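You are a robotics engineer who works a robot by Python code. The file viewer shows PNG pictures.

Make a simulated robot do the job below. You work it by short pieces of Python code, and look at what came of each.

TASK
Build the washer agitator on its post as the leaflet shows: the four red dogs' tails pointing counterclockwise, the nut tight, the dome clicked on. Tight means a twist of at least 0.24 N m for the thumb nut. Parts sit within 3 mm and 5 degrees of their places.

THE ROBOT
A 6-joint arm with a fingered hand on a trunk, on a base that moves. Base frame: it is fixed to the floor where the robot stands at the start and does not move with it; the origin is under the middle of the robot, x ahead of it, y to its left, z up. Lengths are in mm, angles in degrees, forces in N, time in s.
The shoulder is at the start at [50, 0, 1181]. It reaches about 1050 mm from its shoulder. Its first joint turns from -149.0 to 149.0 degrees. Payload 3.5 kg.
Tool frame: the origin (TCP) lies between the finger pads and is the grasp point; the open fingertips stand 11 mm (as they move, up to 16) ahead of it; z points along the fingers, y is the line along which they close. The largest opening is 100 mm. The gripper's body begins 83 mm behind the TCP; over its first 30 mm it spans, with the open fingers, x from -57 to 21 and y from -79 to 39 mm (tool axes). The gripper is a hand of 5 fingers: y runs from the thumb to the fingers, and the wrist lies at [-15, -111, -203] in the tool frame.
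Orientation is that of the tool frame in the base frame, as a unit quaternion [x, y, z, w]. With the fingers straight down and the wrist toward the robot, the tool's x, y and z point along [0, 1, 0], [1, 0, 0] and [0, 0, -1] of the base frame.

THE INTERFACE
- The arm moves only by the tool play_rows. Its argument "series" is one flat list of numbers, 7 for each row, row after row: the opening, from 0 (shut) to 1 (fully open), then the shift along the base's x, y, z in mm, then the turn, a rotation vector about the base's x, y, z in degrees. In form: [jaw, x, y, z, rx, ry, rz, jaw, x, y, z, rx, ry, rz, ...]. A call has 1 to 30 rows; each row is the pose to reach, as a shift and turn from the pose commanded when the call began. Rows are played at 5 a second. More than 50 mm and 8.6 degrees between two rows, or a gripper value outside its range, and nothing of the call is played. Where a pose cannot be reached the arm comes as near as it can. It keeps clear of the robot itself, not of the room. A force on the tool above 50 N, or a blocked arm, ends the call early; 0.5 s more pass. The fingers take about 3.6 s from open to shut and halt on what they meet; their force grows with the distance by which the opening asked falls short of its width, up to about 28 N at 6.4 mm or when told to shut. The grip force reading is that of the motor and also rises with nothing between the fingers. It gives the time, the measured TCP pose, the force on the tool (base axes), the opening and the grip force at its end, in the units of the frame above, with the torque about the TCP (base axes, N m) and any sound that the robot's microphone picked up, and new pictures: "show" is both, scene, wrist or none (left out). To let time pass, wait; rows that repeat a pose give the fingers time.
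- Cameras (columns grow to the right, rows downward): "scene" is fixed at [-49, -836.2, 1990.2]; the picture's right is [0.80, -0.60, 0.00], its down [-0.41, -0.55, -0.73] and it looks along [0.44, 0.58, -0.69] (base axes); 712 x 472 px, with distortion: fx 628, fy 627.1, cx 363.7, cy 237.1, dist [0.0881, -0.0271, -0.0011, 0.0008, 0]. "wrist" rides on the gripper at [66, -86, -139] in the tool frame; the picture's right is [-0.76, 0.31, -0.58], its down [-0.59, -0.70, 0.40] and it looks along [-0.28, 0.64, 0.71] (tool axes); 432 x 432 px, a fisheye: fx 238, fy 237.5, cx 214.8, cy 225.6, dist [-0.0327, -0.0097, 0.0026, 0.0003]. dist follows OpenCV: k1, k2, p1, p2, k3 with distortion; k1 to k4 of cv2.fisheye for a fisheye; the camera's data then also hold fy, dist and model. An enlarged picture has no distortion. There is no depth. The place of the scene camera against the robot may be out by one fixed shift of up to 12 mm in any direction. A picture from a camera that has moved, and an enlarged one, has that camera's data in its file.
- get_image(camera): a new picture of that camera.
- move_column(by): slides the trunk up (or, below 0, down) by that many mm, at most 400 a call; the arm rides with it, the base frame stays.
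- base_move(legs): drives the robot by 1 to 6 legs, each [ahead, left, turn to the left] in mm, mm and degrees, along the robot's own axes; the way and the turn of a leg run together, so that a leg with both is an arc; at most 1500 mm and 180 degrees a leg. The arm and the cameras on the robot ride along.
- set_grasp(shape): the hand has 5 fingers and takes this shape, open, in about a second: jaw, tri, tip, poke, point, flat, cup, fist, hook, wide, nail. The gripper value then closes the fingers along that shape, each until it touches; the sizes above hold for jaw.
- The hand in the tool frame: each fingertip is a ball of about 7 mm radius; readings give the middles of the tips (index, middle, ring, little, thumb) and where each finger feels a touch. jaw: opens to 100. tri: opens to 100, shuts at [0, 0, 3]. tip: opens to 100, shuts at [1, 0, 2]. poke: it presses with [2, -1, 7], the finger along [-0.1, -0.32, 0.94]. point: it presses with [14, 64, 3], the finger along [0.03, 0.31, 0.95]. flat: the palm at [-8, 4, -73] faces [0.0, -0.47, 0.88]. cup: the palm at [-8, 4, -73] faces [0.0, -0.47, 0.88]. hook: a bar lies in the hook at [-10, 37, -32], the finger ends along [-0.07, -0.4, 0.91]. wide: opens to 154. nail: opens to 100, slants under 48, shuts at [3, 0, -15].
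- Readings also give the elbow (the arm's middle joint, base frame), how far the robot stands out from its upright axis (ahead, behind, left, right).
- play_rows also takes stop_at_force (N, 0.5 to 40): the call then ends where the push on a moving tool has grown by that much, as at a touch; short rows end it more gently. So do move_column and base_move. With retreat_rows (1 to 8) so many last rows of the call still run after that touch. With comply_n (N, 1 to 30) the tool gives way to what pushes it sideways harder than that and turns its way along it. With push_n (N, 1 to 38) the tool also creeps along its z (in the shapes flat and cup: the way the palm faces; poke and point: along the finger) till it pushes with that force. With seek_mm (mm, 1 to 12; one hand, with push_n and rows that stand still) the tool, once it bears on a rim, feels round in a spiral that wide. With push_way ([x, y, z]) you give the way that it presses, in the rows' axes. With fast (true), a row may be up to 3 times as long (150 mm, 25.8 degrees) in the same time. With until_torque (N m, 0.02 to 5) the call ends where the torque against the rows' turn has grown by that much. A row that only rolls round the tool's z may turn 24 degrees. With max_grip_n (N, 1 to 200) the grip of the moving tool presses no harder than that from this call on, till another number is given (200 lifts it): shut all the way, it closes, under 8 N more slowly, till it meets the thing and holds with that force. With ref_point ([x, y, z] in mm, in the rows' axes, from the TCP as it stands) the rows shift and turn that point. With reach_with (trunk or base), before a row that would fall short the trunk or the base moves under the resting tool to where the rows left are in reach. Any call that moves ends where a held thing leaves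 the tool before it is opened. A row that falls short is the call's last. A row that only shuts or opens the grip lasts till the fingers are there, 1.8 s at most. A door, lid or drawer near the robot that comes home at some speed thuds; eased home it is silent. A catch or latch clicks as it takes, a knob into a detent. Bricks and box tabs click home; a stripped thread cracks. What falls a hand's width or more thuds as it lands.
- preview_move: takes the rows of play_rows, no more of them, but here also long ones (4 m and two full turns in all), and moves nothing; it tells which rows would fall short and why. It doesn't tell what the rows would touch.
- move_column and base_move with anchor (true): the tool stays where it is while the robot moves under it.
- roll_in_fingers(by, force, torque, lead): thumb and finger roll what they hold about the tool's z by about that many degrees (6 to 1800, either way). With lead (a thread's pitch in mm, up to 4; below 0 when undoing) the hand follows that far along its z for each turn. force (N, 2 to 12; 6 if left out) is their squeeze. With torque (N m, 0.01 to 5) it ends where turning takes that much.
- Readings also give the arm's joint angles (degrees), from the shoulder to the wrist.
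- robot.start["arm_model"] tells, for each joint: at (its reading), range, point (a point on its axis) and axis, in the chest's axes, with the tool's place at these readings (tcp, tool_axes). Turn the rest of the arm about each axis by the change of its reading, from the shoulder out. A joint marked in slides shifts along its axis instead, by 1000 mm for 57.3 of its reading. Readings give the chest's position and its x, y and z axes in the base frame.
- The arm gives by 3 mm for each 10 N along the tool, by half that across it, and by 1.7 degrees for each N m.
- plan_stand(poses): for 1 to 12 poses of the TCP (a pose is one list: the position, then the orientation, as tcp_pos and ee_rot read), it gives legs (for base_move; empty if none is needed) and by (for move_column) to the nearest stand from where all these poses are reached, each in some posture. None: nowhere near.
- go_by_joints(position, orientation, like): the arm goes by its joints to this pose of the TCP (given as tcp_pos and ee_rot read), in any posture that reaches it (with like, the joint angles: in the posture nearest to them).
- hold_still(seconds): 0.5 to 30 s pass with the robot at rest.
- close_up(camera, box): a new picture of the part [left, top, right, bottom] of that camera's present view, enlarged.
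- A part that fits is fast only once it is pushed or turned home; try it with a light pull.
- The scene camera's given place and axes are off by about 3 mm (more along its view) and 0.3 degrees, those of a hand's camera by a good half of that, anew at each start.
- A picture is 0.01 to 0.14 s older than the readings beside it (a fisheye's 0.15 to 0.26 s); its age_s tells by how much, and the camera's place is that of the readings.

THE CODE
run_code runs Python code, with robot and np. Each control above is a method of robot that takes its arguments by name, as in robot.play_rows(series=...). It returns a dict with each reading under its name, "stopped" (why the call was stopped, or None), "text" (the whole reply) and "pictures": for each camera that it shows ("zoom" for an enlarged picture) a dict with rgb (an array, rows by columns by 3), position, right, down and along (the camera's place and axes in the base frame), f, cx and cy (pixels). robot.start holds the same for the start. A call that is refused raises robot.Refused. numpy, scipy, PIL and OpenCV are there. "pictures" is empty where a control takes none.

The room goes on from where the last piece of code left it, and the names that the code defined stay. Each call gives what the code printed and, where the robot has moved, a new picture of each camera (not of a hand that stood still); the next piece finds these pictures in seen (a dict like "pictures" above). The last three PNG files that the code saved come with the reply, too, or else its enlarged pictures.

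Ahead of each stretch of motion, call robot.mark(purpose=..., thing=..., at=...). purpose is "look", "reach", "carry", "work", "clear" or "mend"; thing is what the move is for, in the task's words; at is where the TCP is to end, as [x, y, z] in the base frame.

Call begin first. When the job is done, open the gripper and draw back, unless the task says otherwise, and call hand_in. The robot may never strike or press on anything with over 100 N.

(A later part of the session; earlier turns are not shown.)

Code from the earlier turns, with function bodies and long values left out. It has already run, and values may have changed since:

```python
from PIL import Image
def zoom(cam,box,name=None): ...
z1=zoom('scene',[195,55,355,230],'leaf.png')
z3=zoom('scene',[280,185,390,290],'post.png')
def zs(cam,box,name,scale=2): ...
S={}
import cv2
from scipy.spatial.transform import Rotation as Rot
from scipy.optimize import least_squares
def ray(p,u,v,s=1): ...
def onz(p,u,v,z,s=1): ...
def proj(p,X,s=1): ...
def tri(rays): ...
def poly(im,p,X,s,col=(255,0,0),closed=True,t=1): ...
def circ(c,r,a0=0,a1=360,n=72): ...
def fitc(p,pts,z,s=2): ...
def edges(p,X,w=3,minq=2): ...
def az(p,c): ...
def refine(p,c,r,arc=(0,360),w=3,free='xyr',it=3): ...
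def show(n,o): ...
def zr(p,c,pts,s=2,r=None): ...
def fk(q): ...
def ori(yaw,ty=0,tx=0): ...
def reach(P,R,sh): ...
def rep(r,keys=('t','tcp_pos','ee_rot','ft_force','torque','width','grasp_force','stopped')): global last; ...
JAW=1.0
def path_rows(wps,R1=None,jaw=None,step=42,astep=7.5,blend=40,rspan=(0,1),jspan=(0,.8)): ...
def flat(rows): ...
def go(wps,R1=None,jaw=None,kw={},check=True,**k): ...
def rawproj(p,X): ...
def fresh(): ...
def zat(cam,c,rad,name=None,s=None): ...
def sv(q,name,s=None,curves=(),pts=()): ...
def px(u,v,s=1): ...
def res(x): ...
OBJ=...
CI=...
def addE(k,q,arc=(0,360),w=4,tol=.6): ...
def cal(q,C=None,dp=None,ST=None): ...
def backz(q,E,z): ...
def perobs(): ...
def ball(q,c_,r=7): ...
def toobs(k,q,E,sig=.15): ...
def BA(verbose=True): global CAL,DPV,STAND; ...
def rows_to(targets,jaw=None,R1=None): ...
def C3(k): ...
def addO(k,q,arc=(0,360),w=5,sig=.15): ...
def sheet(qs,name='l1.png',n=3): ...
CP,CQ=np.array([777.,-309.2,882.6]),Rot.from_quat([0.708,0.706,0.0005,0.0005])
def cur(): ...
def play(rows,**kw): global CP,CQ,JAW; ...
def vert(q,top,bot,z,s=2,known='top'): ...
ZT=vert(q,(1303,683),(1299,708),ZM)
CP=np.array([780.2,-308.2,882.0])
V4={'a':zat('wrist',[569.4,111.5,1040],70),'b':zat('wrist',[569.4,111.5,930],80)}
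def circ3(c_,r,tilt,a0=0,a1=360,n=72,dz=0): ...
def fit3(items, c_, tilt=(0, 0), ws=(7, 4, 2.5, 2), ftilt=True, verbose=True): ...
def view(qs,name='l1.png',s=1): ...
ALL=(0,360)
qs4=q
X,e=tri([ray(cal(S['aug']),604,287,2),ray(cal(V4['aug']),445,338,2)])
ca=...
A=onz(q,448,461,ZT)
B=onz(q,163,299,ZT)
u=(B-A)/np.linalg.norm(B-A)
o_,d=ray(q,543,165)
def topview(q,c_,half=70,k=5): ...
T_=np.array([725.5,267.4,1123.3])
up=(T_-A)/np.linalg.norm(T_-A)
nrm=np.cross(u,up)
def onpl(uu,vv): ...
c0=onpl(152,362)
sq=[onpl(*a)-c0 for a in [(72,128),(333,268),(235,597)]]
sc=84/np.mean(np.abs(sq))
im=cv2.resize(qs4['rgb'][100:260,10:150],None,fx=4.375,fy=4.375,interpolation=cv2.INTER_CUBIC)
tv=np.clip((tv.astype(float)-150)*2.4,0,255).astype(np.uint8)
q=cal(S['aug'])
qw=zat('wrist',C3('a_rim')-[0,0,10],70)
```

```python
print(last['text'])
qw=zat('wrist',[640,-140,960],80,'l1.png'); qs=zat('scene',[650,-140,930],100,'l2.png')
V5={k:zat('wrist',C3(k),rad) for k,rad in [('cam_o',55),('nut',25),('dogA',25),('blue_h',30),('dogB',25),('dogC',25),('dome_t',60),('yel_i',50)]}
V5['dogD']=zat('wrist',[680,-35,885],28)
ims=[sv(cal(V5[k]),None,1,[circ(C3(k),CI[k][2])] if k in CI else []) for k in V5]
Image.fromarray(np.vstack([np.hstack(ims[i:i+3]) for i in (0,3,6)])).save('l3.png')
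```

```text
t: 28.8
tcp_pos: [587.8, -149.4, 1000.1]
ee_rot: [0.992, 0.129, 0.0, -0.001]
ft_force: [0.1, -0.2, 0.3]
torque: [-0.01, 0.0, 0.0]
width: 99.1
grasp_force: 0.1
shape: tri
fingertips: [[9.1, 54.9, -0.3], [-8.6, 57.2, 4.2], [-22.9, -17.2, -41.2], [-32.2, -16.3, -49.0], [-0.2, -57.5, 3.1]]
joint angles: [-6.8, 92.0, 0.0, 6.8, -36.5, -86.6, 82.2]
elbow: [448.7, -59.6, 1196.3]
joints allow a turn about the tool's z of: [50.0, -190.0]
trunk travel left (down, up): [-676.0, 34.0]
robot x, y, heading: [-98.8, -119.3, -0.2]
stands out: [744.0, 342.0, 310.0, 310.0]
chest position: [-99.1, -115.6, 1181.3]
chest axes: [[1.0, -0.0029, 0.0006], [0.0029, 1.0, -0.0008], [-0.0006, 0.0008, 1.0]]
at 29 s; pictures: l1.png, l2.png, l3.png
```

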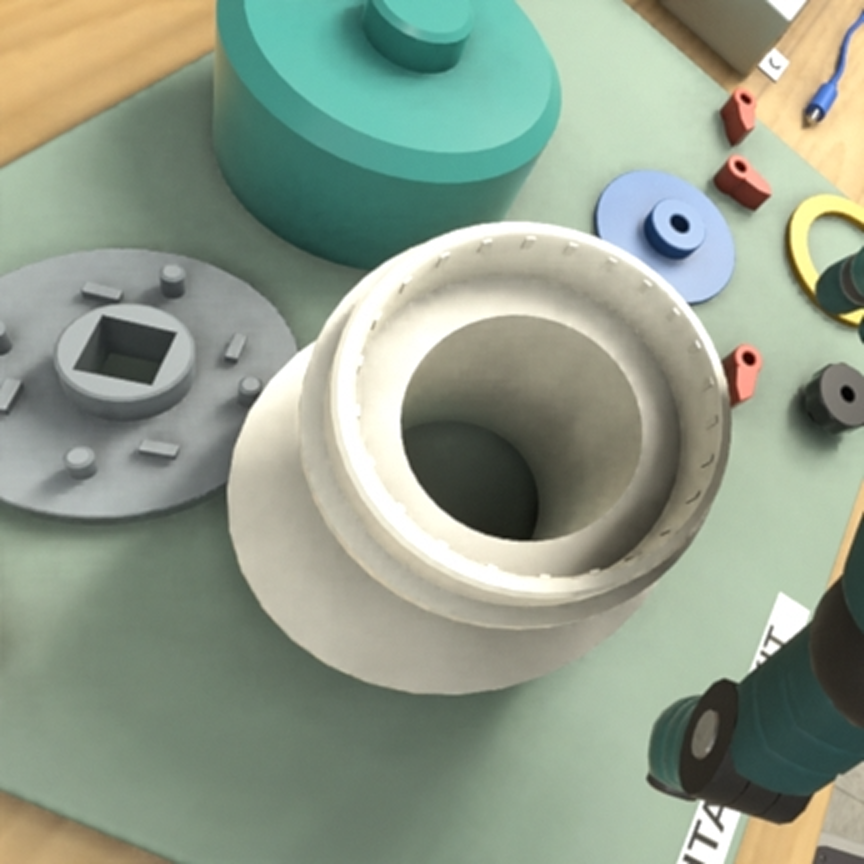

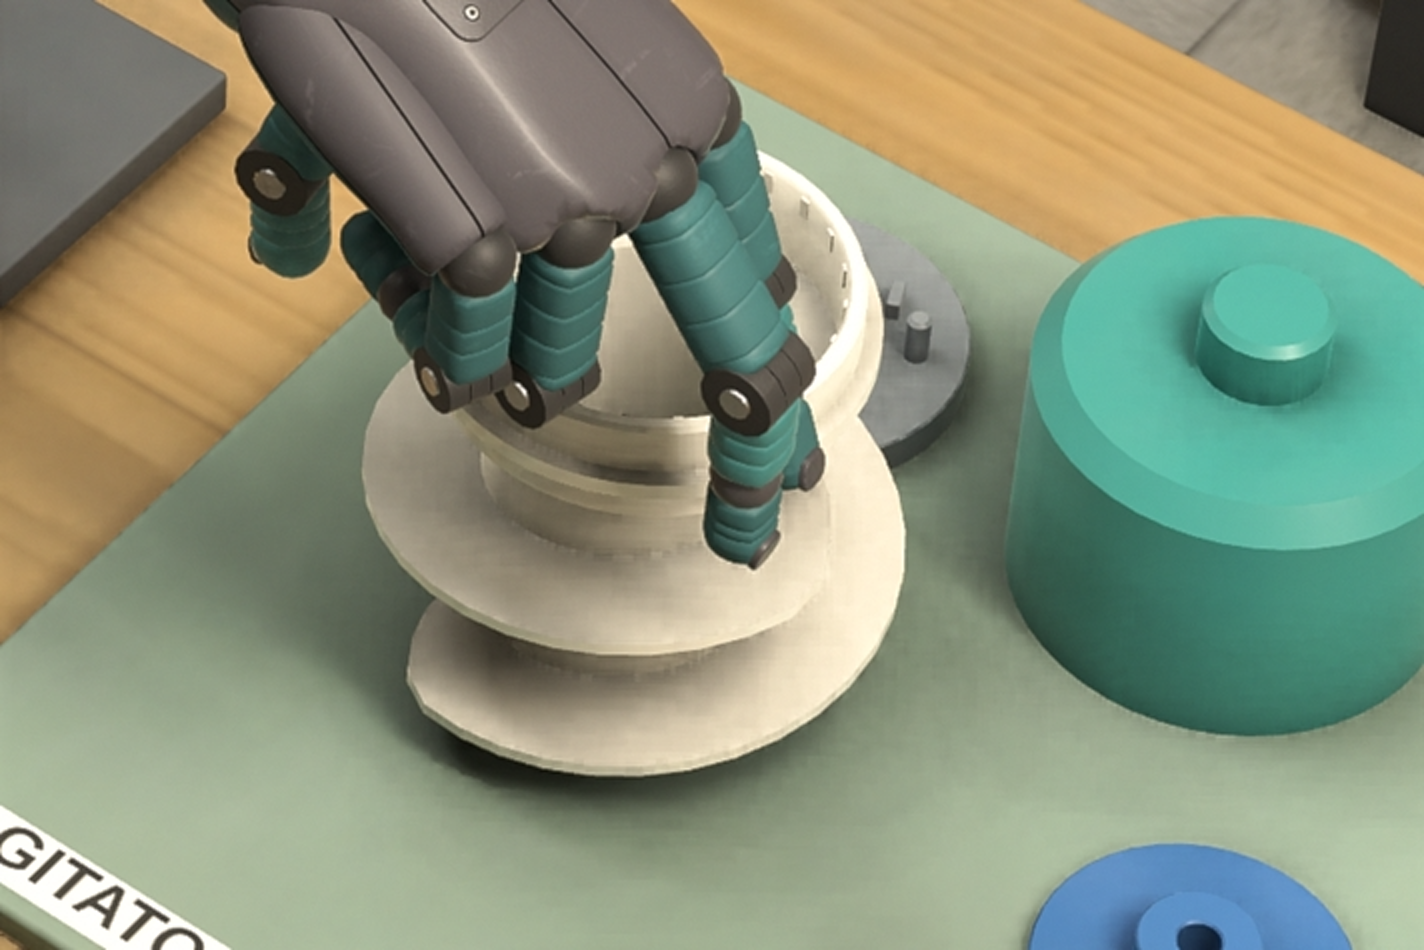

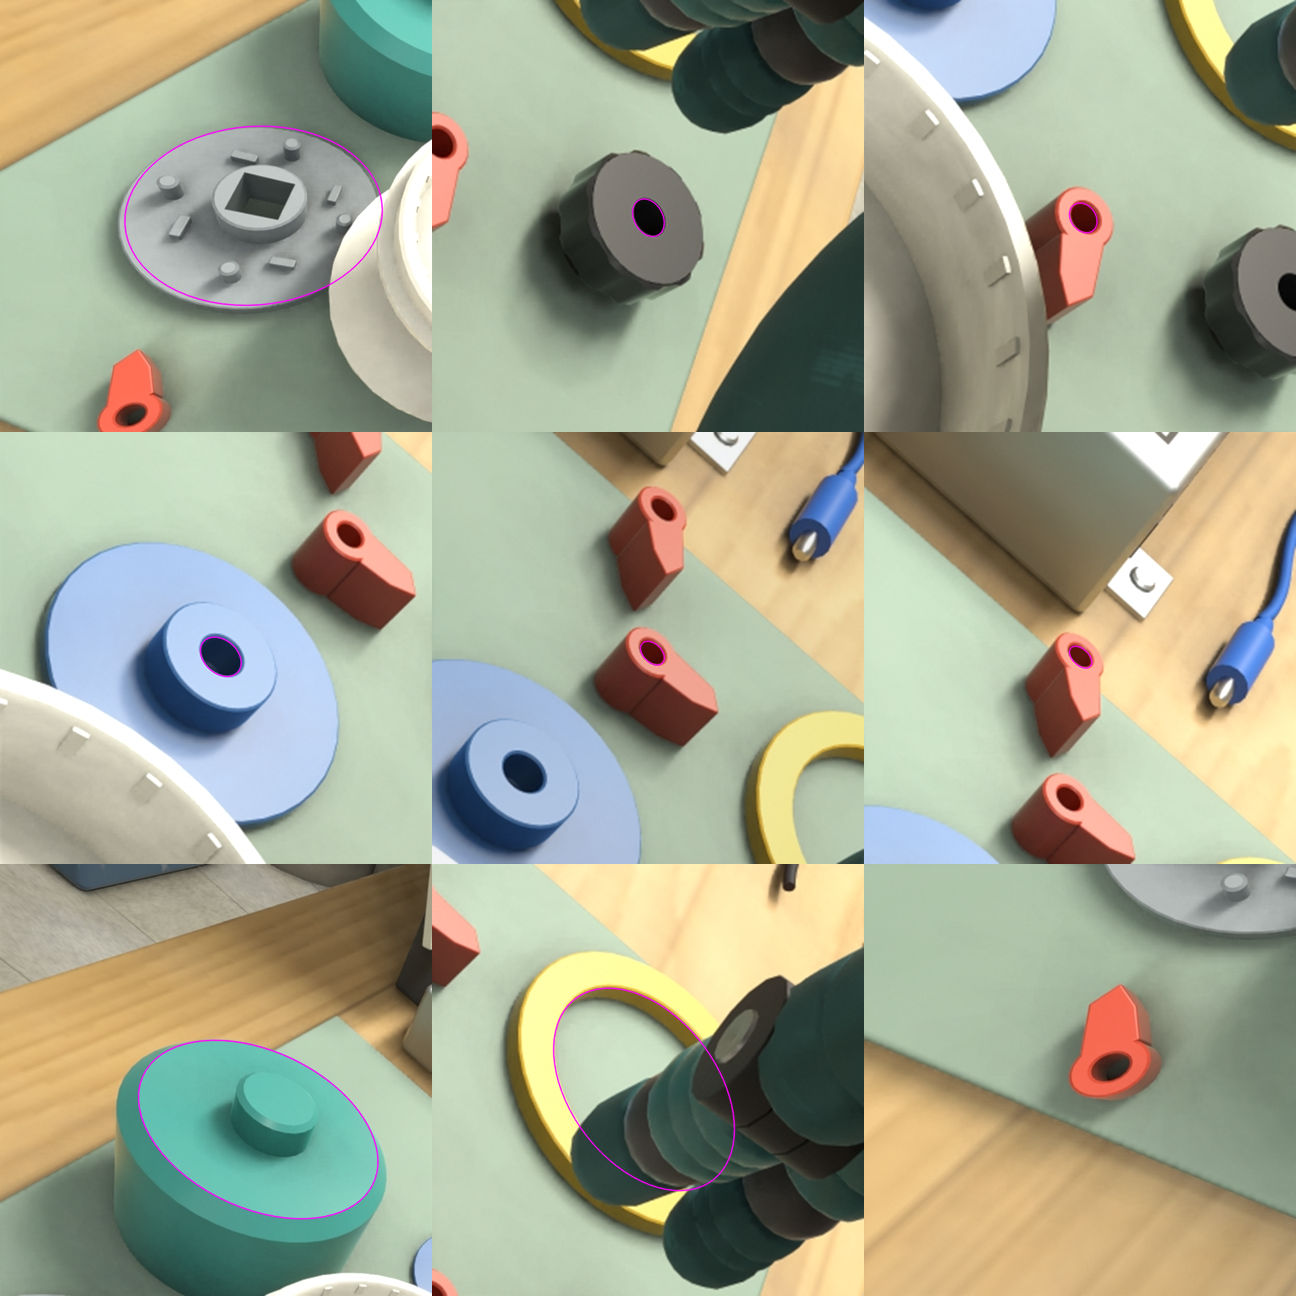

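```python
X,e=tri([ray(cal(S['cam']),241,295,2),ray(cal(V5['dogD']),1110-864,1067-864)]); print('dogD',X,e)
OBJ['dogD']=X[:2]; CI['dogD']=['dogD',X[2],3.2]
addO('dogD',S['cam']); addO('dogD',V5['dogD'])
for k in ('nut','dogA','blue_h','dogB','dogC','dome_t'): addO(k,V5[k])
addO('cam_o',V5['cam_o'],(70,330))
DPS=[.7,.7,.9,.08,.08,.08]; BA()
c0,r0=fitc(cal(qw),[(401,425),(510,315),(642,435),(530,541)],957.8); print(c0,r0)
ca,ta=fit3([(qw,28.57,-20.6,ALL),(qw,44,0,(100,260)),(qs,44,0,(70,150))],[c0[0],c0[1],978.4],ftilt=False); view([qw,qs])
q=cal(qs)
for a in [(790,612),(820,572),(830,525)]:
    z=930
    for _ in range(5): v=onz(q,*a,z,2)-ca; th=np.degrees(np.arctan2(v[1],v[0])); z=929.7+(th+96.8)*.098
    print(round(th,1),np.linalg.norm(v[:2]).round(1))
```

```text
dogD [679.1  -31.74 887.36] [np.float64(0.39559564841611433), np.float64(0.3955956484159725)]
dogD scene [ 0.22 -0.27] 0.0 0.04 70
dogD wrist [-0.38  0.08] 0.06 0.04 59
nut wrist [-0.1  -0.28] 0.02 0.03 72
dogA wrist [-0.26 -0.67] 0.42 0.06 64
blue_h wrist [ 0.14 -0.59] 0.42 0.03 69
dogB wrist [ 0.29 -0.56] 0.49 0.04 55
dogC wrist [ 0.3  -0.02] 0.03 0.08 62
dome_t wrist [-0.  -0.1] 0.08 0.05 62
cam_o wrist [0.06 1.6 ] -0.14 0.09 66
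cost 59.3 63 {'scene': array([ 1.97,  4.53, -0.79, -0.14,  0.01,  0.21]), 'wrist': array([-0.02, -0.23,  0.  ,  0.08, -0.1 ,  0.05])} sd [1.04 0.91 1.18 0.09 0.09 0.1 ] stand [ 0.52 -0.56  0.05 -4.47 -3.69 -0.01]
[[ 264.8  -450.6  1284.      0.01   -0.01   -1.2    -0.02    0.03    0.  ]
 [ 483.6   177.   1213.6    -0.02    0.18    0.38    0.08    0.      0.  ]
 [ 605.7  -273.8  1145.4    -0.08   -0.07    1.03   -0.02    0.01    0.01]
 [ 628.5   -50.4  1140.1    -0.01   -0.02   -0.36   -0.     -0.     -0.09]
 [ 690.6  -243.8  1021.6     0.25    0.29    1.06   -0.01   -0.05    0.07]
 [ 701.   -238.2  1044.4    -0.15   -0.35   -0.89    0.01    0.      0.01]]
{'blue': [666.4, -277.8], 'cam': [719.0, -96.0], 'dogA': [603.1, -254.8], 'dogB': [671.7, -330.1], 'dogC': [698.6, -366.8], 'dogD': [679.0, -31.6], 'dome': [751.9, -199.8], 'nut': [560.5, -280.4], 'post': [570.0, 111.9], 'ring': [779.2, -308.2], 'yel': [601.0, -360.5]} [0.84 0.79]
{'blue_h': (885.0, 4.72), 'blue_o': (875.2, 33.66), 'cam_o': (880.4, 38.38), 'dogA': (887.1, 3.32), 'dogB': (887.0, 3.26), 'dogB2': (887.3, 3.66), 'dogC': (886.8, 3.15), 'dogC2': (887.2, 3.68), 'dogD': (887.2, 3.22), 'dome_k': (953.8, 11.91), 'dome_t': (937.8, 41.82), 'nut': (891.2, 4.24), 'p_fl': (884.1, 44.99), 'p_sh': (984.8, 27.94), 'p_stud': (1047.9, 3.22), 'ring_i': (879.6, 28.53), 'ring_o': (879.7, 41.68), 'yel_i': (876.5, 28.62), 'yel_o': (876.5, 39.01)} 1.7329952641244808
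[ 637.23 -133.84  957.8 ] 28.716787831633095
c [ 637.3  -133.36  979.33] tilt [-0. -0.] dr [ 0.   -0.06 -0.33] med 0.06
-97.0 55.1
-84.8 51.2
-71.9 45.6
at 29 s; pictures: l1.png
```

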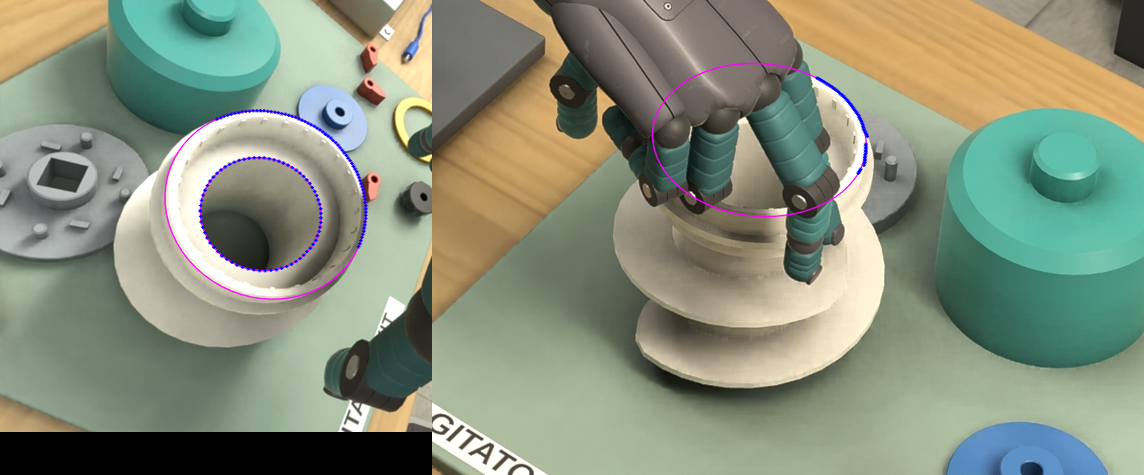

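```python
robot.mark(purpose='reach',thing='auger',at=[637.3,-133.5,979])
r=go([[637.3,-133.4,998],[637.3,-133.4,979]],ori(-75),blend=25,step=25)
fresh(); qw=zat('wrist',ca-[0,0,10],70); qs=zat('scene',ca-[0,0,30],90)
c_,t_=fit3([(qw,28.57,-20.6,(150,330)),(qw,44,0,(150,300))],ca,ftilt=False); view([qw,qs]); print(CP,qw['position']-CQ.apply([66,-86,-139]))
```

```text
t: 30.3; tcp_pos: [638.3, -134.5, 978.7]; ee_rot: [0.992, 0.129, 0.0, -0.001]; ft_force: [-0.8, -0.2, 0.3]; torque: [0.02, 0.0, -0.01]; width: 99.1; grasp_force: 0.0; fingertips: [[9.1, 54.9, -0.3], [-8.6, 57.2, 4.2], [-22.9, -17.2, -41.2], [-32.2, -16.3, -49.0], [-0.2, -57.5, 3.1]]
c [ 635.89 -137.45  974.7 ] tilt [0. 0.] dr [0.58 1.09] med 0.06
[ 637.55 -133.68  978.92] [ 636.92 -134.85  979.85]
at 30 s; pictures: scene, wrist, l1.png
```

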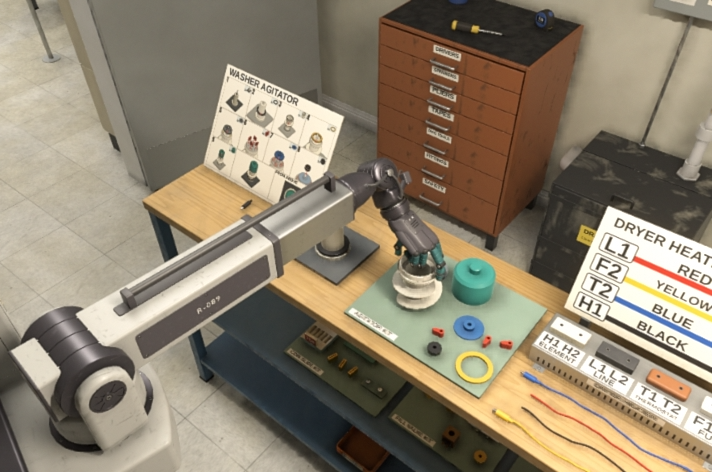

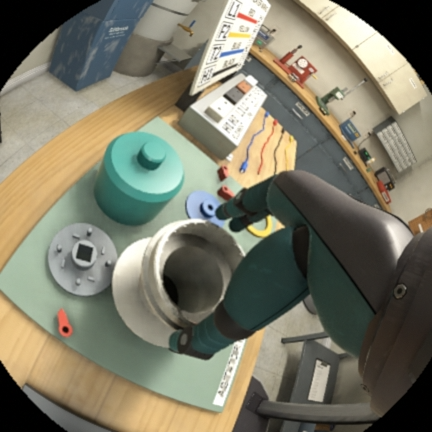

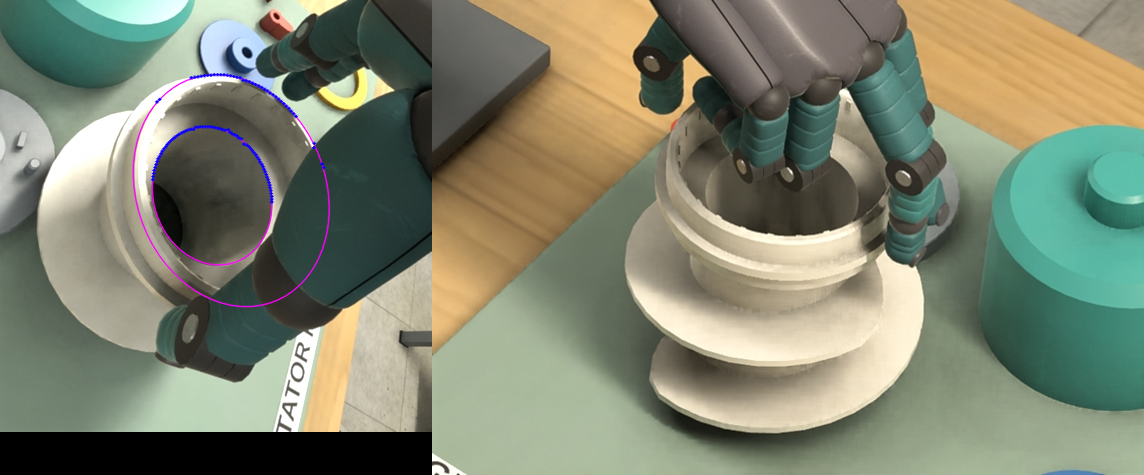

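```python
r=play([[.92,0,0,-.7,0,0,0],[.7,0,0,-.7,0,0,0]],max_grip_n=18)
```

```text
t: 31.8; tcp_pos: [637.2, -134.2, 978.0]; ee_rot: [0.992, 0.129, 0.001, 0.0]; ft_force: [0.8, -0.7, -0.7]; torque: [-0.03, -0.05, 0.01]; width: 82.8; grasp_force: 18.1; fingertips: [[9.3, 47.2, 3.1], [-8.8, 47.5, 3.8], [-23.5, -18.4, -48.7], [-31.2, -18.2, -58.8], [0.5, -47.7, 3.6]]; touch: [[8.1, 41.9, -0.1], [-9.1, 42.0, 3.5], -, -, [-1.8, -43.9, 2.9]]
at 32 s; pictures: scene, wrist
```

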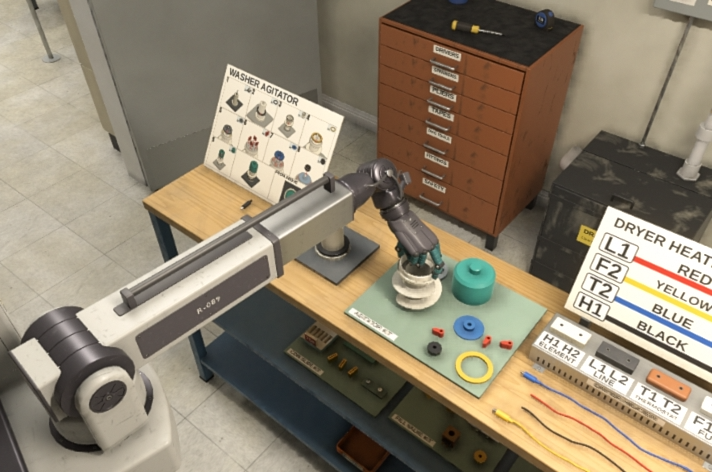

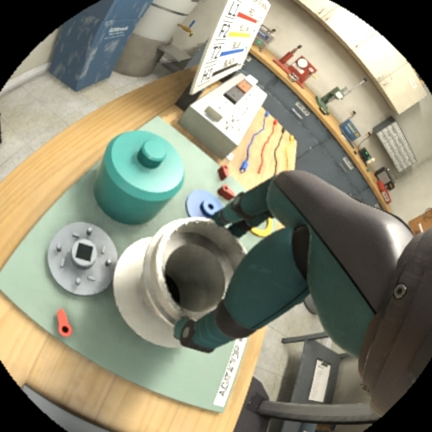

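```python
robot.mark(purpose='carry',thing='auger',at=[570,111.9,999])
r=go([[637.3,-133.8,1110],[595,20,1180],[570,111.9,1172]],ori(75),blend=70,rspan=(.08,1),astep=7.8)
fresh(); qw=zat('wrist',CP-[0,0,15],70); qs=zat('scene',CP-[0,0,70],110,'l2.png'); qw2=zat('wrist',[570,112,1000],90,'l3.png')
```

```text
t: 36.9; tcp_pos: [571.1, 112.3, 1170.3]; ee_rot: [0.131, 0.991, -0.003, 0.001]; ft_force: [0.4, 0.2, -0.9]; torque: [0.0, 0.0, 0.05]; width: 81.6; grasp_force: 17.8; fingertips: [[9.4, 48.7, 1.8], [-8.8, 47.5, 3.8], [-22.8, -19.8, -55.1], [-32.4, -16.7, -63.0], [0.5, -47.7, 3.6]]; touch: [[8.2, 43.4, 0.3], [-8.9, 42.9, 3.9], -, -, [-0.8, -42.2, 3.2]]
at 37 s; pictures: scene, wrist, l2.png, l3.png
```

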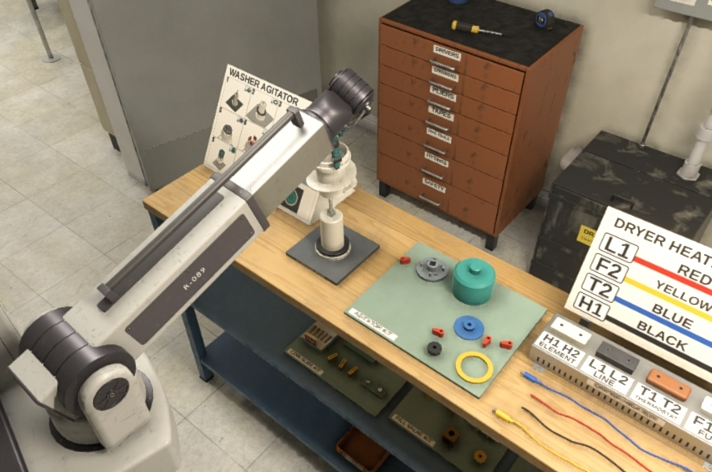

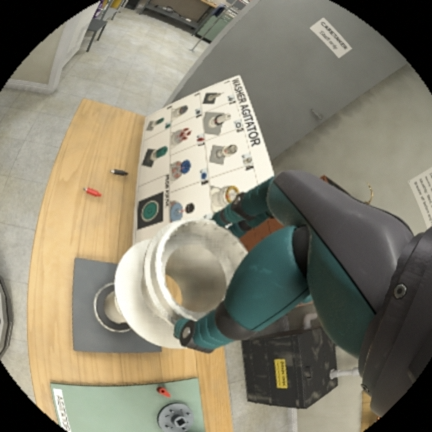

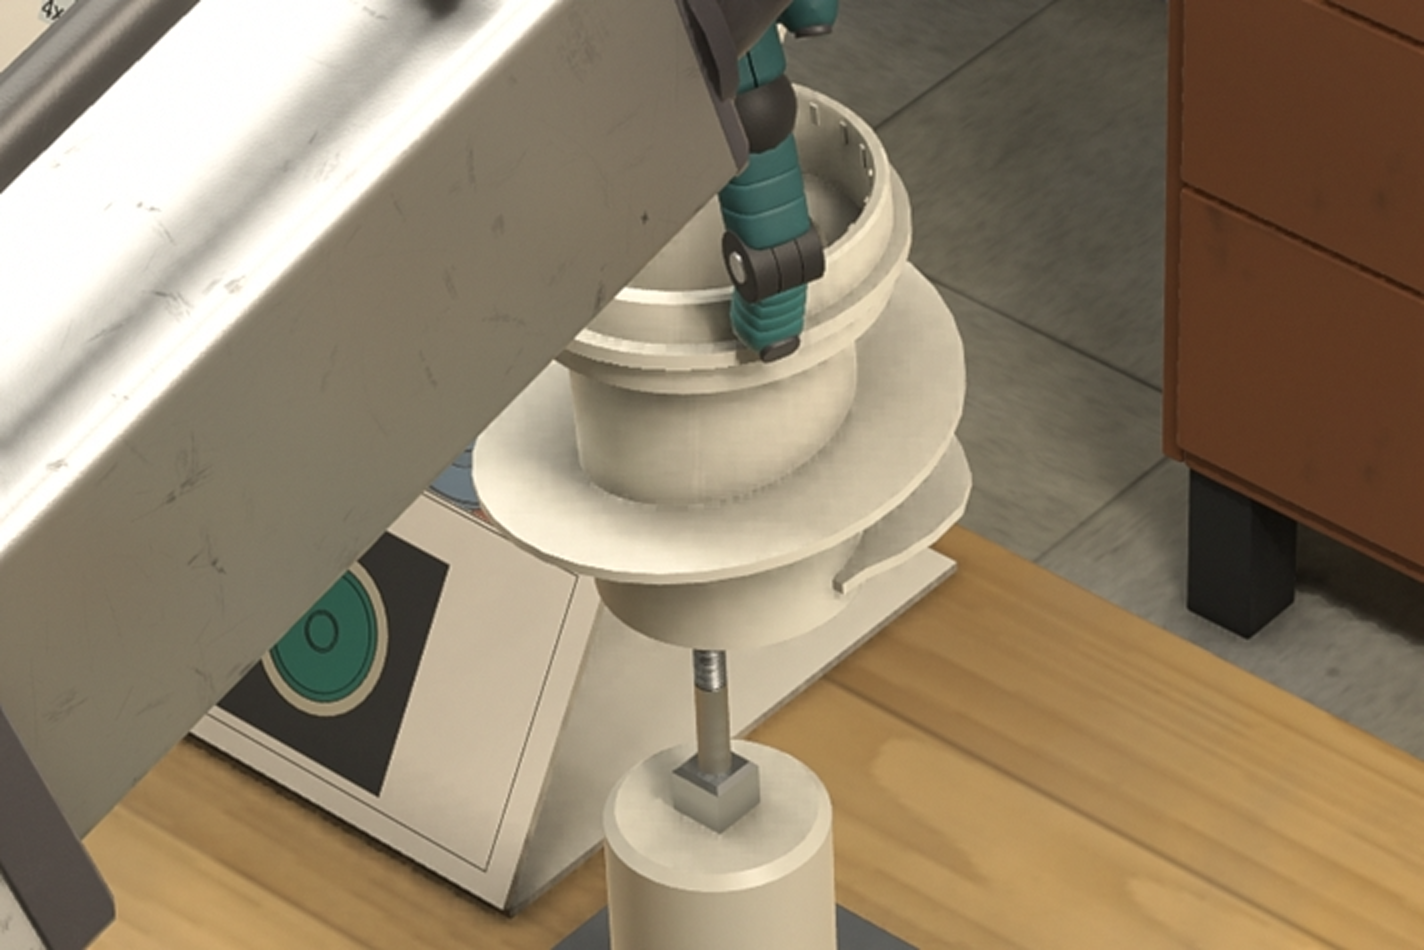

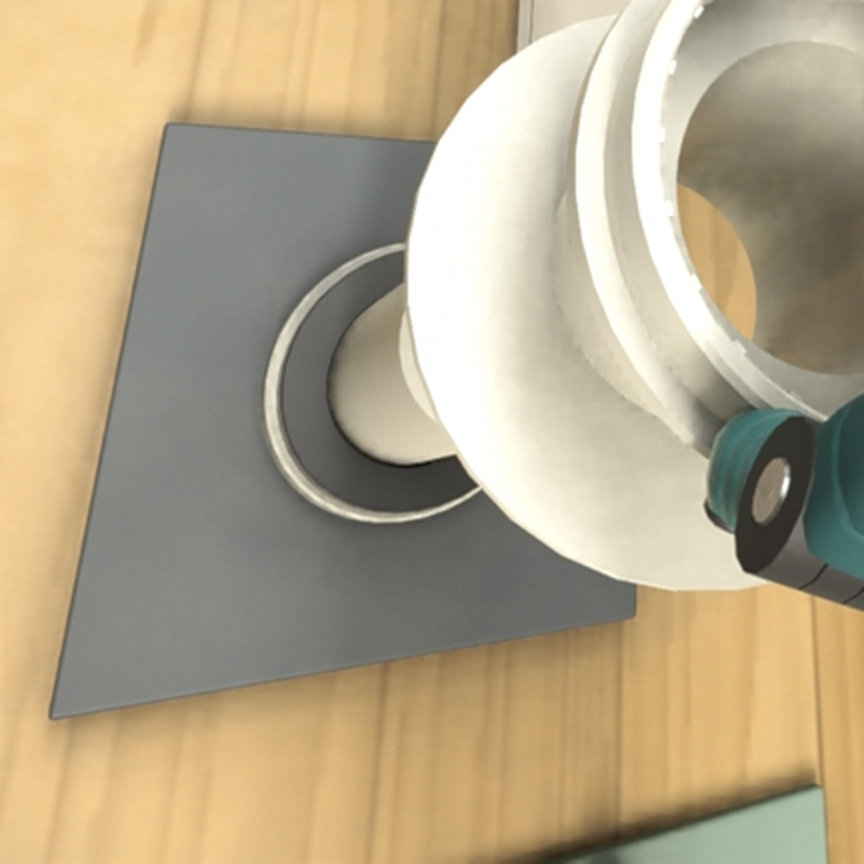

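```python
print(fitc(cal(qs),[(597,590),(640,632),(720,650),(800,627),(835,595)],1171.5-107.3))
ca2,ta=fit3([(qw,28.57,-20.6,(80,300)),(qw,44,0,(170,290)),(qw2,28.57,-107.3,(150,215)),(qs,44,0,(80,130)),(qs,47.8,-14.5,(-40,80)),(qs,32,-107.3,(-60,55))],CP+[0,0,0],ws=(6,4,2.5,2)); view([qw,qw2,qs])
bot=ca2+Rot.from_rotvec(np.radians([*ta,0])).apply([0,0,-107.3]); print('bottom',bot,CP)
fit3([(qw2,45,0,(-90,90)),(S['post'],45,0,(-110,110))],C3('p_fl'),ftilt=False,ws=(3,2));
```

```text
(array([ 571.25,  107.78, 1064.2 ]), np.float64(29.155422589775522))
c [ 572.13  114.74 1168.63] tilt [-0.81 -2.28] dr [ 0.64  1.06 -1.33  2.26 -1.85  0.33] med 0.14
bottom [ 576.4   113.22 1061.43] [ 570.27  112.   1171.58]
c [571.13 113.79 881.87] tilt [-0. -0.] dr [0.79 0.03] med 0.07
at 37 s; pictures: l1.png
```

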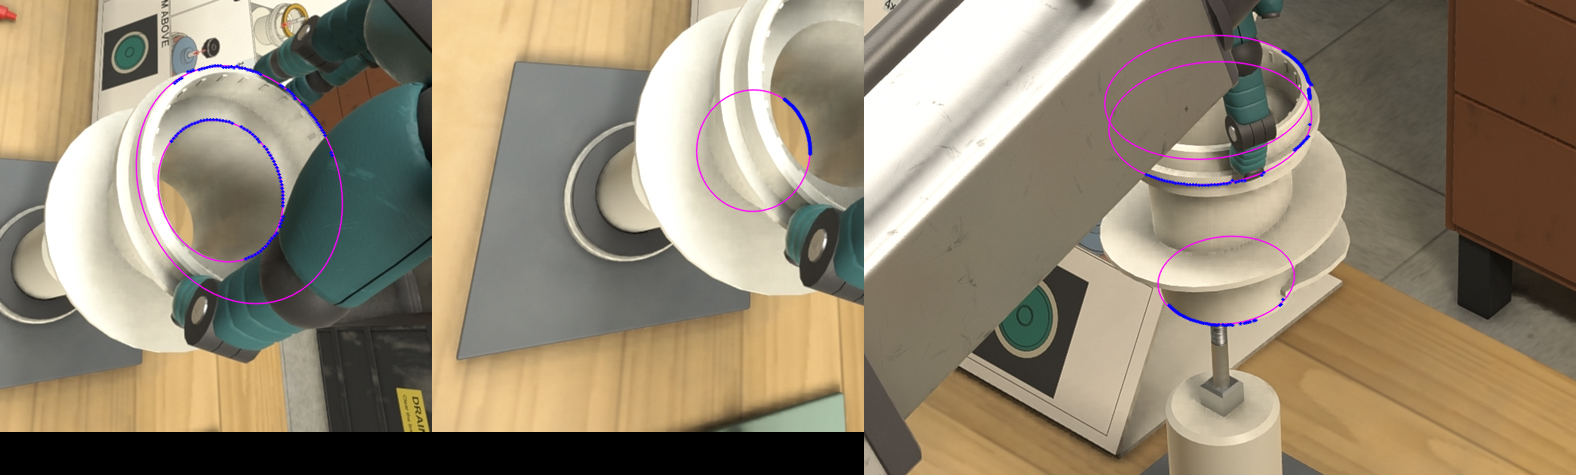

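```python
def fitm(items,c_,tilt=(0,0),sr=None):
    # items: (picture, radius, dz, points at 2x, sigma of radius)
    qs_=[cal(it[0]) for it in items]
    def res(v):
        R=Rot.from_rotvec(np.radians([v[3],v[4],0])); out=[v[5:]/np.array([it[4] for it in items])*.2]
        for i,(q,it) in enumerate(zip(qs_,items)):
            E=(np.array(it[3],float)+.5)/2-.5
            ql=dict(q,position=R.inv().apply(q['position']-v[:3]),**{k:R.inv().apply(q[k]) for k in('right','down','along')})
            out.append(np.linalg.norm(backz(ql,E,it[2])[:,:2],axis=1)-it[1]-v[5+i])
        return np.concatenate(out)
    o=least_squares(res,np.r_[c_,tilt,np.zeros(len(items))]); print('c',o.x[:3],'tilt',o.x[3:5],'dr',o.x[5:],'rms',o.fun.std().round(2)); return o.x[:3],o.x[3:5]
ca2,ta=fitm([(qw2,28.57,-20.6,[(679,160),(700,98),(750,57),(815,41),(860,47),(780,364),(835,374)],.2),(qw2,28.57,-107.3,[(682,185),(720,210),(748,258),(757,305),(754,340)],.3),
 (qs,44,0,[(805,87),(860,118),(893,185),(622,300),(700,304),(860,252)],.2),(qs,47.8,-14.5,[(560,335),(620,362),(700,370),(820,346),(890,290),(912,225)],.3),(qs,32,-107.3,[(597,590),(640,632),(720,650),(800,627),(835,595)],3)],CP)
print(ca2+Rot.from_rotvec(np.radians([*ta,0])).apply([0,0,-107.3]))
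qs3=zat('scene',CP-[0,0,80],65,'l2.png')
ca2,ta=fit3([(qw,28.57,-20.6,(80,300)),(qw2,28.57,-107.3,(150,215)),(qs,44,0,(80,130)),(qs,47.8,-14.5,(-40,0)),(qs,47.8,-14.5,(40,80)),(qs3,30,-107.3,(-60,55))],ca2,ta,ws=(2,1.5)); view([qw,qw2,qs])
bot=ca2+Rot.from_rotvec(np.radians([*ta,0])).apply([0,0,-107.3]); print('bottom',bot,CP)
```

```text
c [ 575.21  115.2  1167.98] tilt [-1.05 -0.35] dr [ 1.5   0.16  0.66  0.19 -0.66] rms 0.78
[ 575.86  113.22 1060.7 ]
c [ 573.14  113.96 1170.55] tilt [-0.99 -1.03] dr [-0.6  -0.43  0.57  1.49  0.91  1.71] med 0.09
bottom [ 575.06  112.1  1063.28] [ 570.27  112.   1171.58]
at 37 s; pictures: l2.png, l1.png
```

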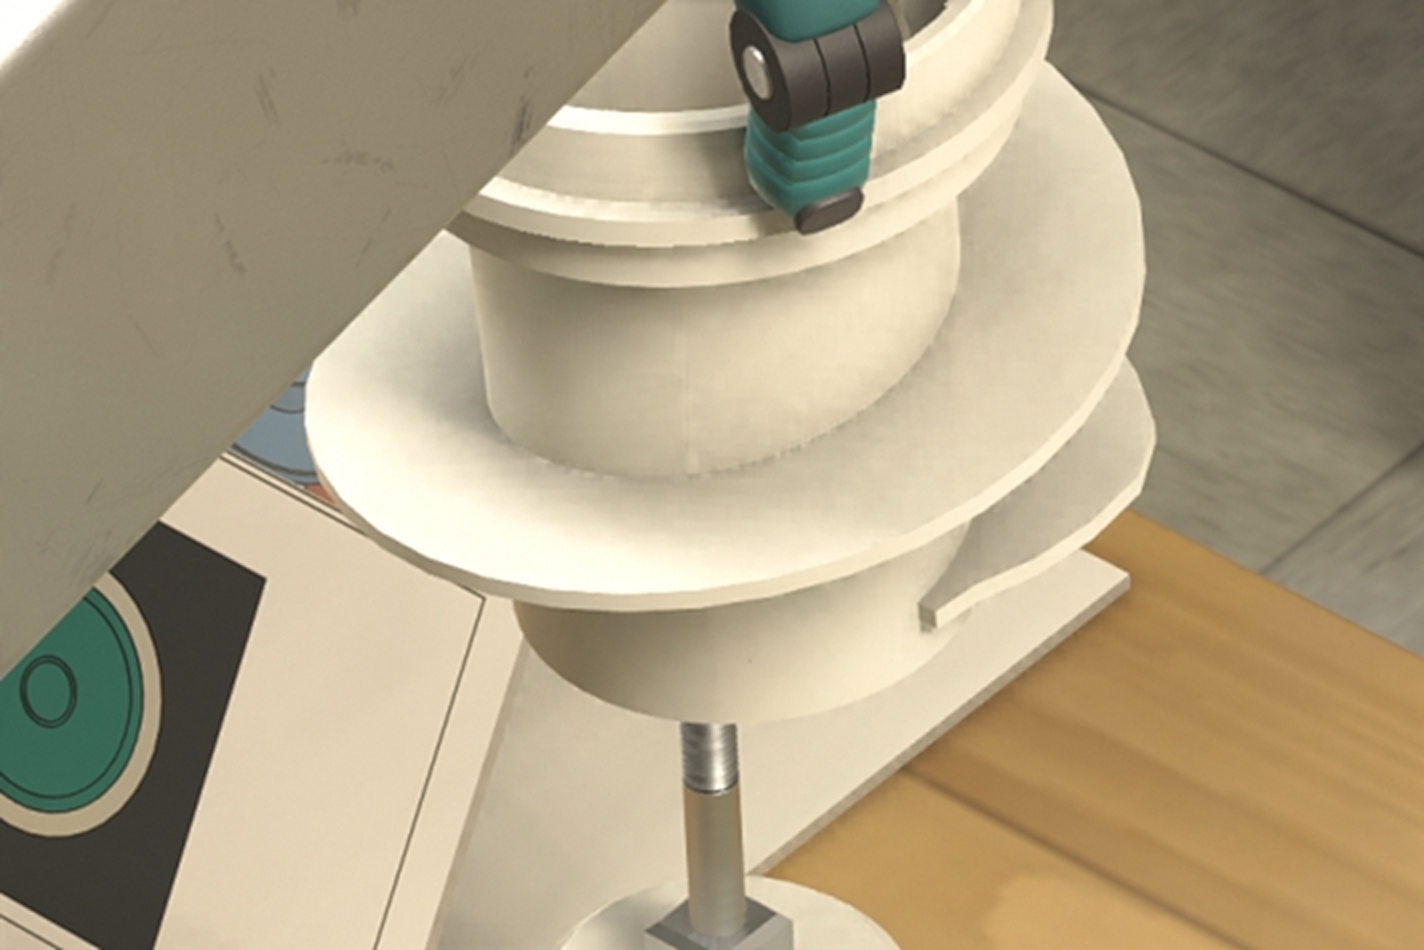

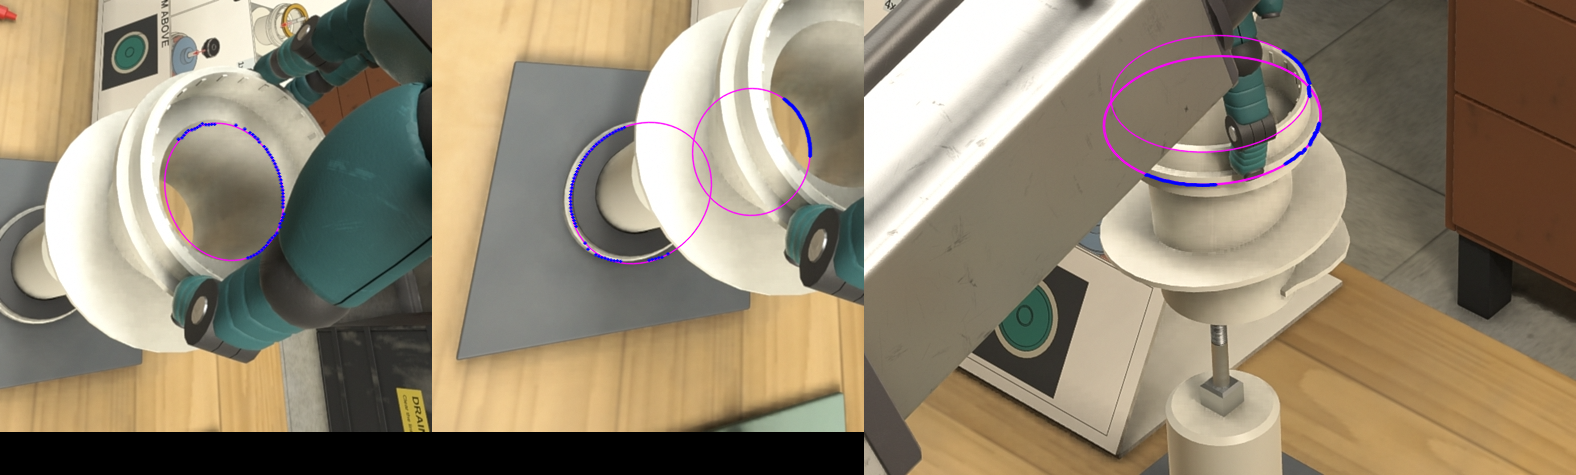

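```python
qq=cal(qw2)
for zt in (1170.5,1171.5,1172.5):
    t=fitc(qq,[(679,160),(700,98),(750,57),(815,41),(860,47),(780,364),(835,374)],zt-20.6)
    t2=refine(cal(qw),t[0],28.57,arc=(80,300),w=5)
    b=least_squares(lambda v:[np.linalg.norm(onz(qq,*a,zt-107.3,2)[:2]-v)-28.57 for a in [(682,185),(720,210),(748,258),(757,305),(754,340)]],[570,112]).x
    print(zt,t,t2[:3],b)
print('cam-derived tcp',qw['position']-CQ.apply([66,-86,-139]))
print('plate corners wrist',[onz(qq,*a,875,2) for a in [(166,124),(51,716),(636,615)]])
print('plate corners scene',[onz(cal(z3),*a,875) for a in [(133,303),(362,443),(557,271)]])
qq=cal(qs3)
for zt in (1170.5,1171.5,1172.5):
    b=least_squares(lambda v:[np.linalg.norm(onz(qq,*a,zt-107.3,2)[:2]-v[:2])-v[2] for a in [(513,602),(545,662),(600,699),(680,721),(780,719),(860,693),(920,645)]],[570,112,32]).x
    t=least_squares(lambda v:[np.linalg.norm(onz(cal(qs),*a,zt,2)[:2]-v)-44 for a in [(805,87),(860,118),(893,185),(622,300),(700,304),(860,252)]],[570,112]).x
    print(zt,t,b)
```

```text
1170.5 (array([ 572.53,  114.01, 1149.9 ]), np.float64(29.07216865154582)) (array([ 572.25,  113.49, 1149.9 ]), np.float64(29.12792262415974), np.float64(0.1292803036002539)) [575.45 111.49]
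1171.5 (array([ 571.98,  113.6 , 1150.9 ]), np.float64(28.890438128849905)) (array([ 571.69,  113.06, 1150.9 ]), np.float64(28.959022657862256), np.float64(0.13298017514131288)) [574.98 111.14]
1172.5 (array([ 571.42,  113.19, 1151.9 ]), np.float64(28.70870760616386)) (array([ 571.12,  112.55, 1151.9 ]), np.float64(28.843991277667012), np.float64(0.10176363751174122)) [574.51 110.8 ]
cam-derived tcp [ 570.27  113.75 1170.72]
plate corners wrist [array([463.94, 175.15, 875.  ]), array([504.71,  12.12, 875.  ]), array([668.41,  52.66, 875.  ])]
plate corners scene [array([467.83, 172.18, 875.  ]), array([508.4 ,   9.28, 875.  ]), array([671.22,  49.42, 875.  ])]
1170.5 [574.   112.43] [572.68 108.72  29.91]
1171.5 [573.2  111.33] [572.01 107.69  29.88]
1172.5 [572.41 110.23] [571.34 106.66  29.85]
at 37 s; pictures: none, as the robot has not moved
```

```python
dx,dy=-2.6,.6; rv=[.85,1.0,0]
r=play([[JAW,dx*f,dy*f,-dz]+[a*f for a in rv] for f,dz in [(.3,12),(.7,35),(1,58),(1,69)]])
fresh(); qw=zat('wrist',CP-[0,0,15],70); qs=zat('scene',CP-[0,0,95],70,'l2.png'); qw2=zat('wrist',[570,112,960],100,'l3.png')
sv(cal(qs),'l2.png',2,[circ([570,111.9,CP[2]-107.3],32.3),circ(C3('p_sh'),28),circ([570,111.9,CP[2]-14.5],47.8)])
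sv(cal(qw2),'l3.png',2,[circ([570,111.9,CP[2]-107.3],28.57),circ(C3('p_fl'),45),circ([570,111.9,CP[2]-20.6],28.57)]);
```

```text
t: 38.1; tcp_pos: [567.1, 113.0, 1104.1]; ee_rot: [0.131, 0.991, 0.006, -0.009]; ft_force: [0.4, 0.4, -1.7]; torque: [-0.02, 0.01, -0.01]; width: 81.8; grasp_force: 17.9; fingertips: [[9.4, 48.7, 1.8], [-8.8, 47.5, 3.8], [-22.8, -19.8, -55.1], [-32.4, -16.7, -63.0], [0.5, -47.7, 3.6]]; touch: [[7.5, 43.4, 0.0], [-7.6, 42.9, 2.9], -, -, [-1.4, -42.7, 3.3]]
at 38 s; pictures: scene, wrist, l2.png, l3.png
```

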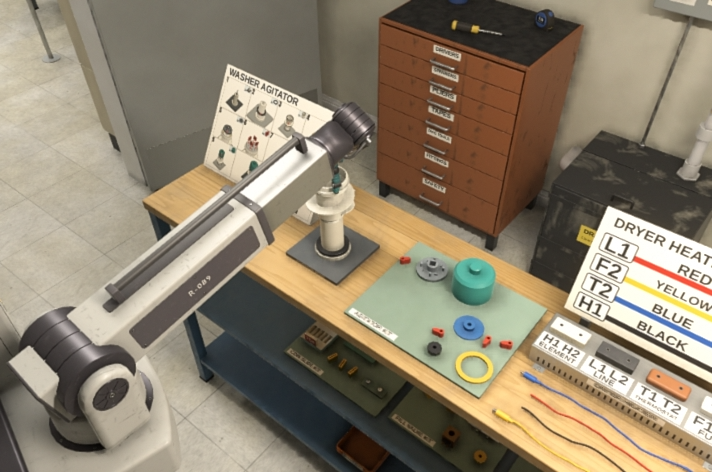

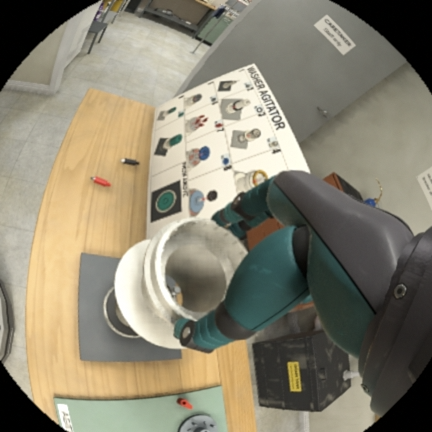

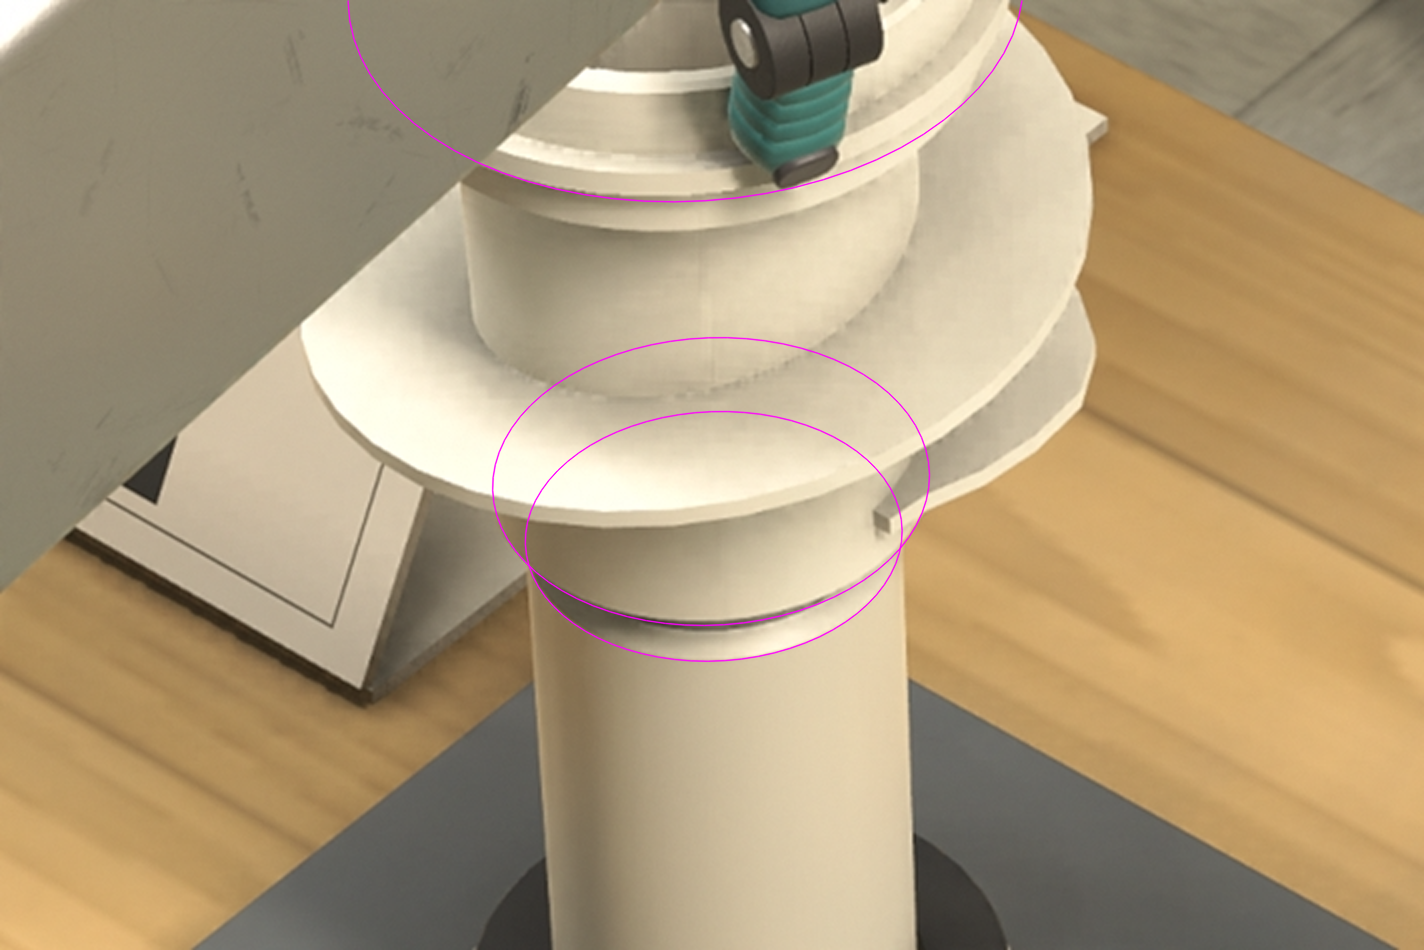

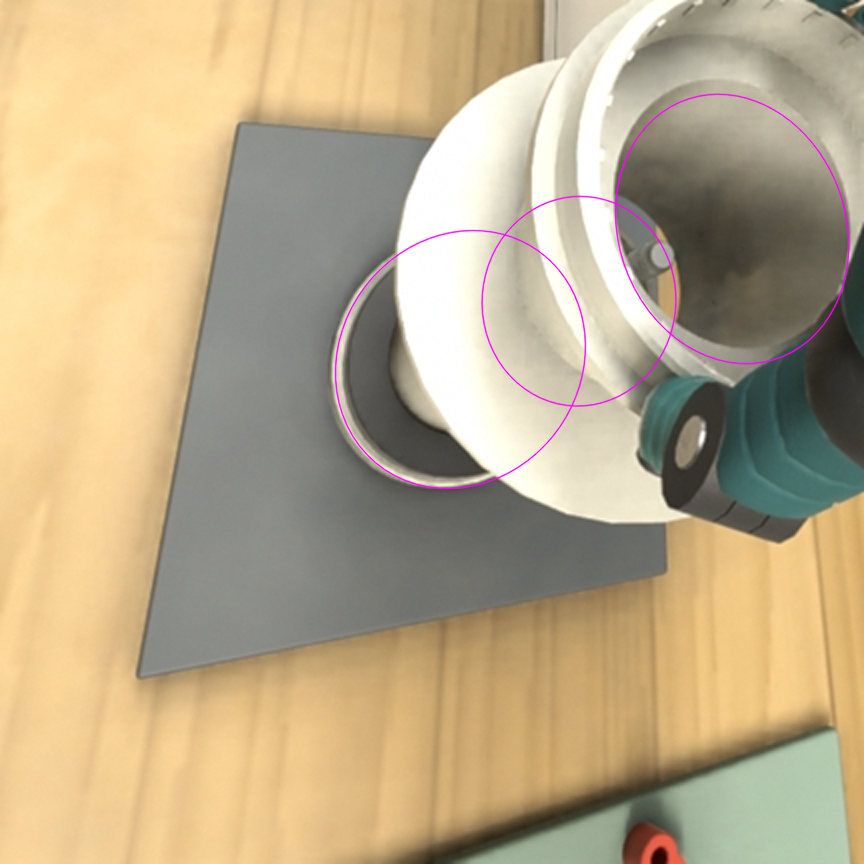

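```python
z0=CP[2]
r=play([[JAW,0,-.6,z-z0,0,0,0] for z in list(np.arange(z0-5,1003,-5))+[1002,1000,998,996.5]],stop_at_force=8)
fresh(); qs=zat('scene',[570,112,935],80,'l2.png')
```

```text
t: 43.3; tcp_pos: [568.8, 111.1, 1001.9]; ee_rot: [0.131, 0.991, 0.006, -0.008]; ft_force: [-0.1, -2.1, 0.9]; torque: [0.02, 0.02, 0.0]; width: 84.8; grasp_force: 18.1; fingertips: [[9.4, 48.7, 1.8], [-8.7, 48.0, 4.7], [-22.8, -19.8, -55.1], [-32.4, -16.7, -63.0], [-0.4, -47.6, 4.4]]; touch: [[8.6, 44.1, 0.2], [-7.6, 43.5, 4.2], -, -, [-1.0, -42.4, 3.8]]; stopped in row 23: the force on the tool changed by as much as was asked; the commanded pose now lies on the row's line, as far along as the tool got
at 43 s; pictures: scene, wrist, l2.png
```

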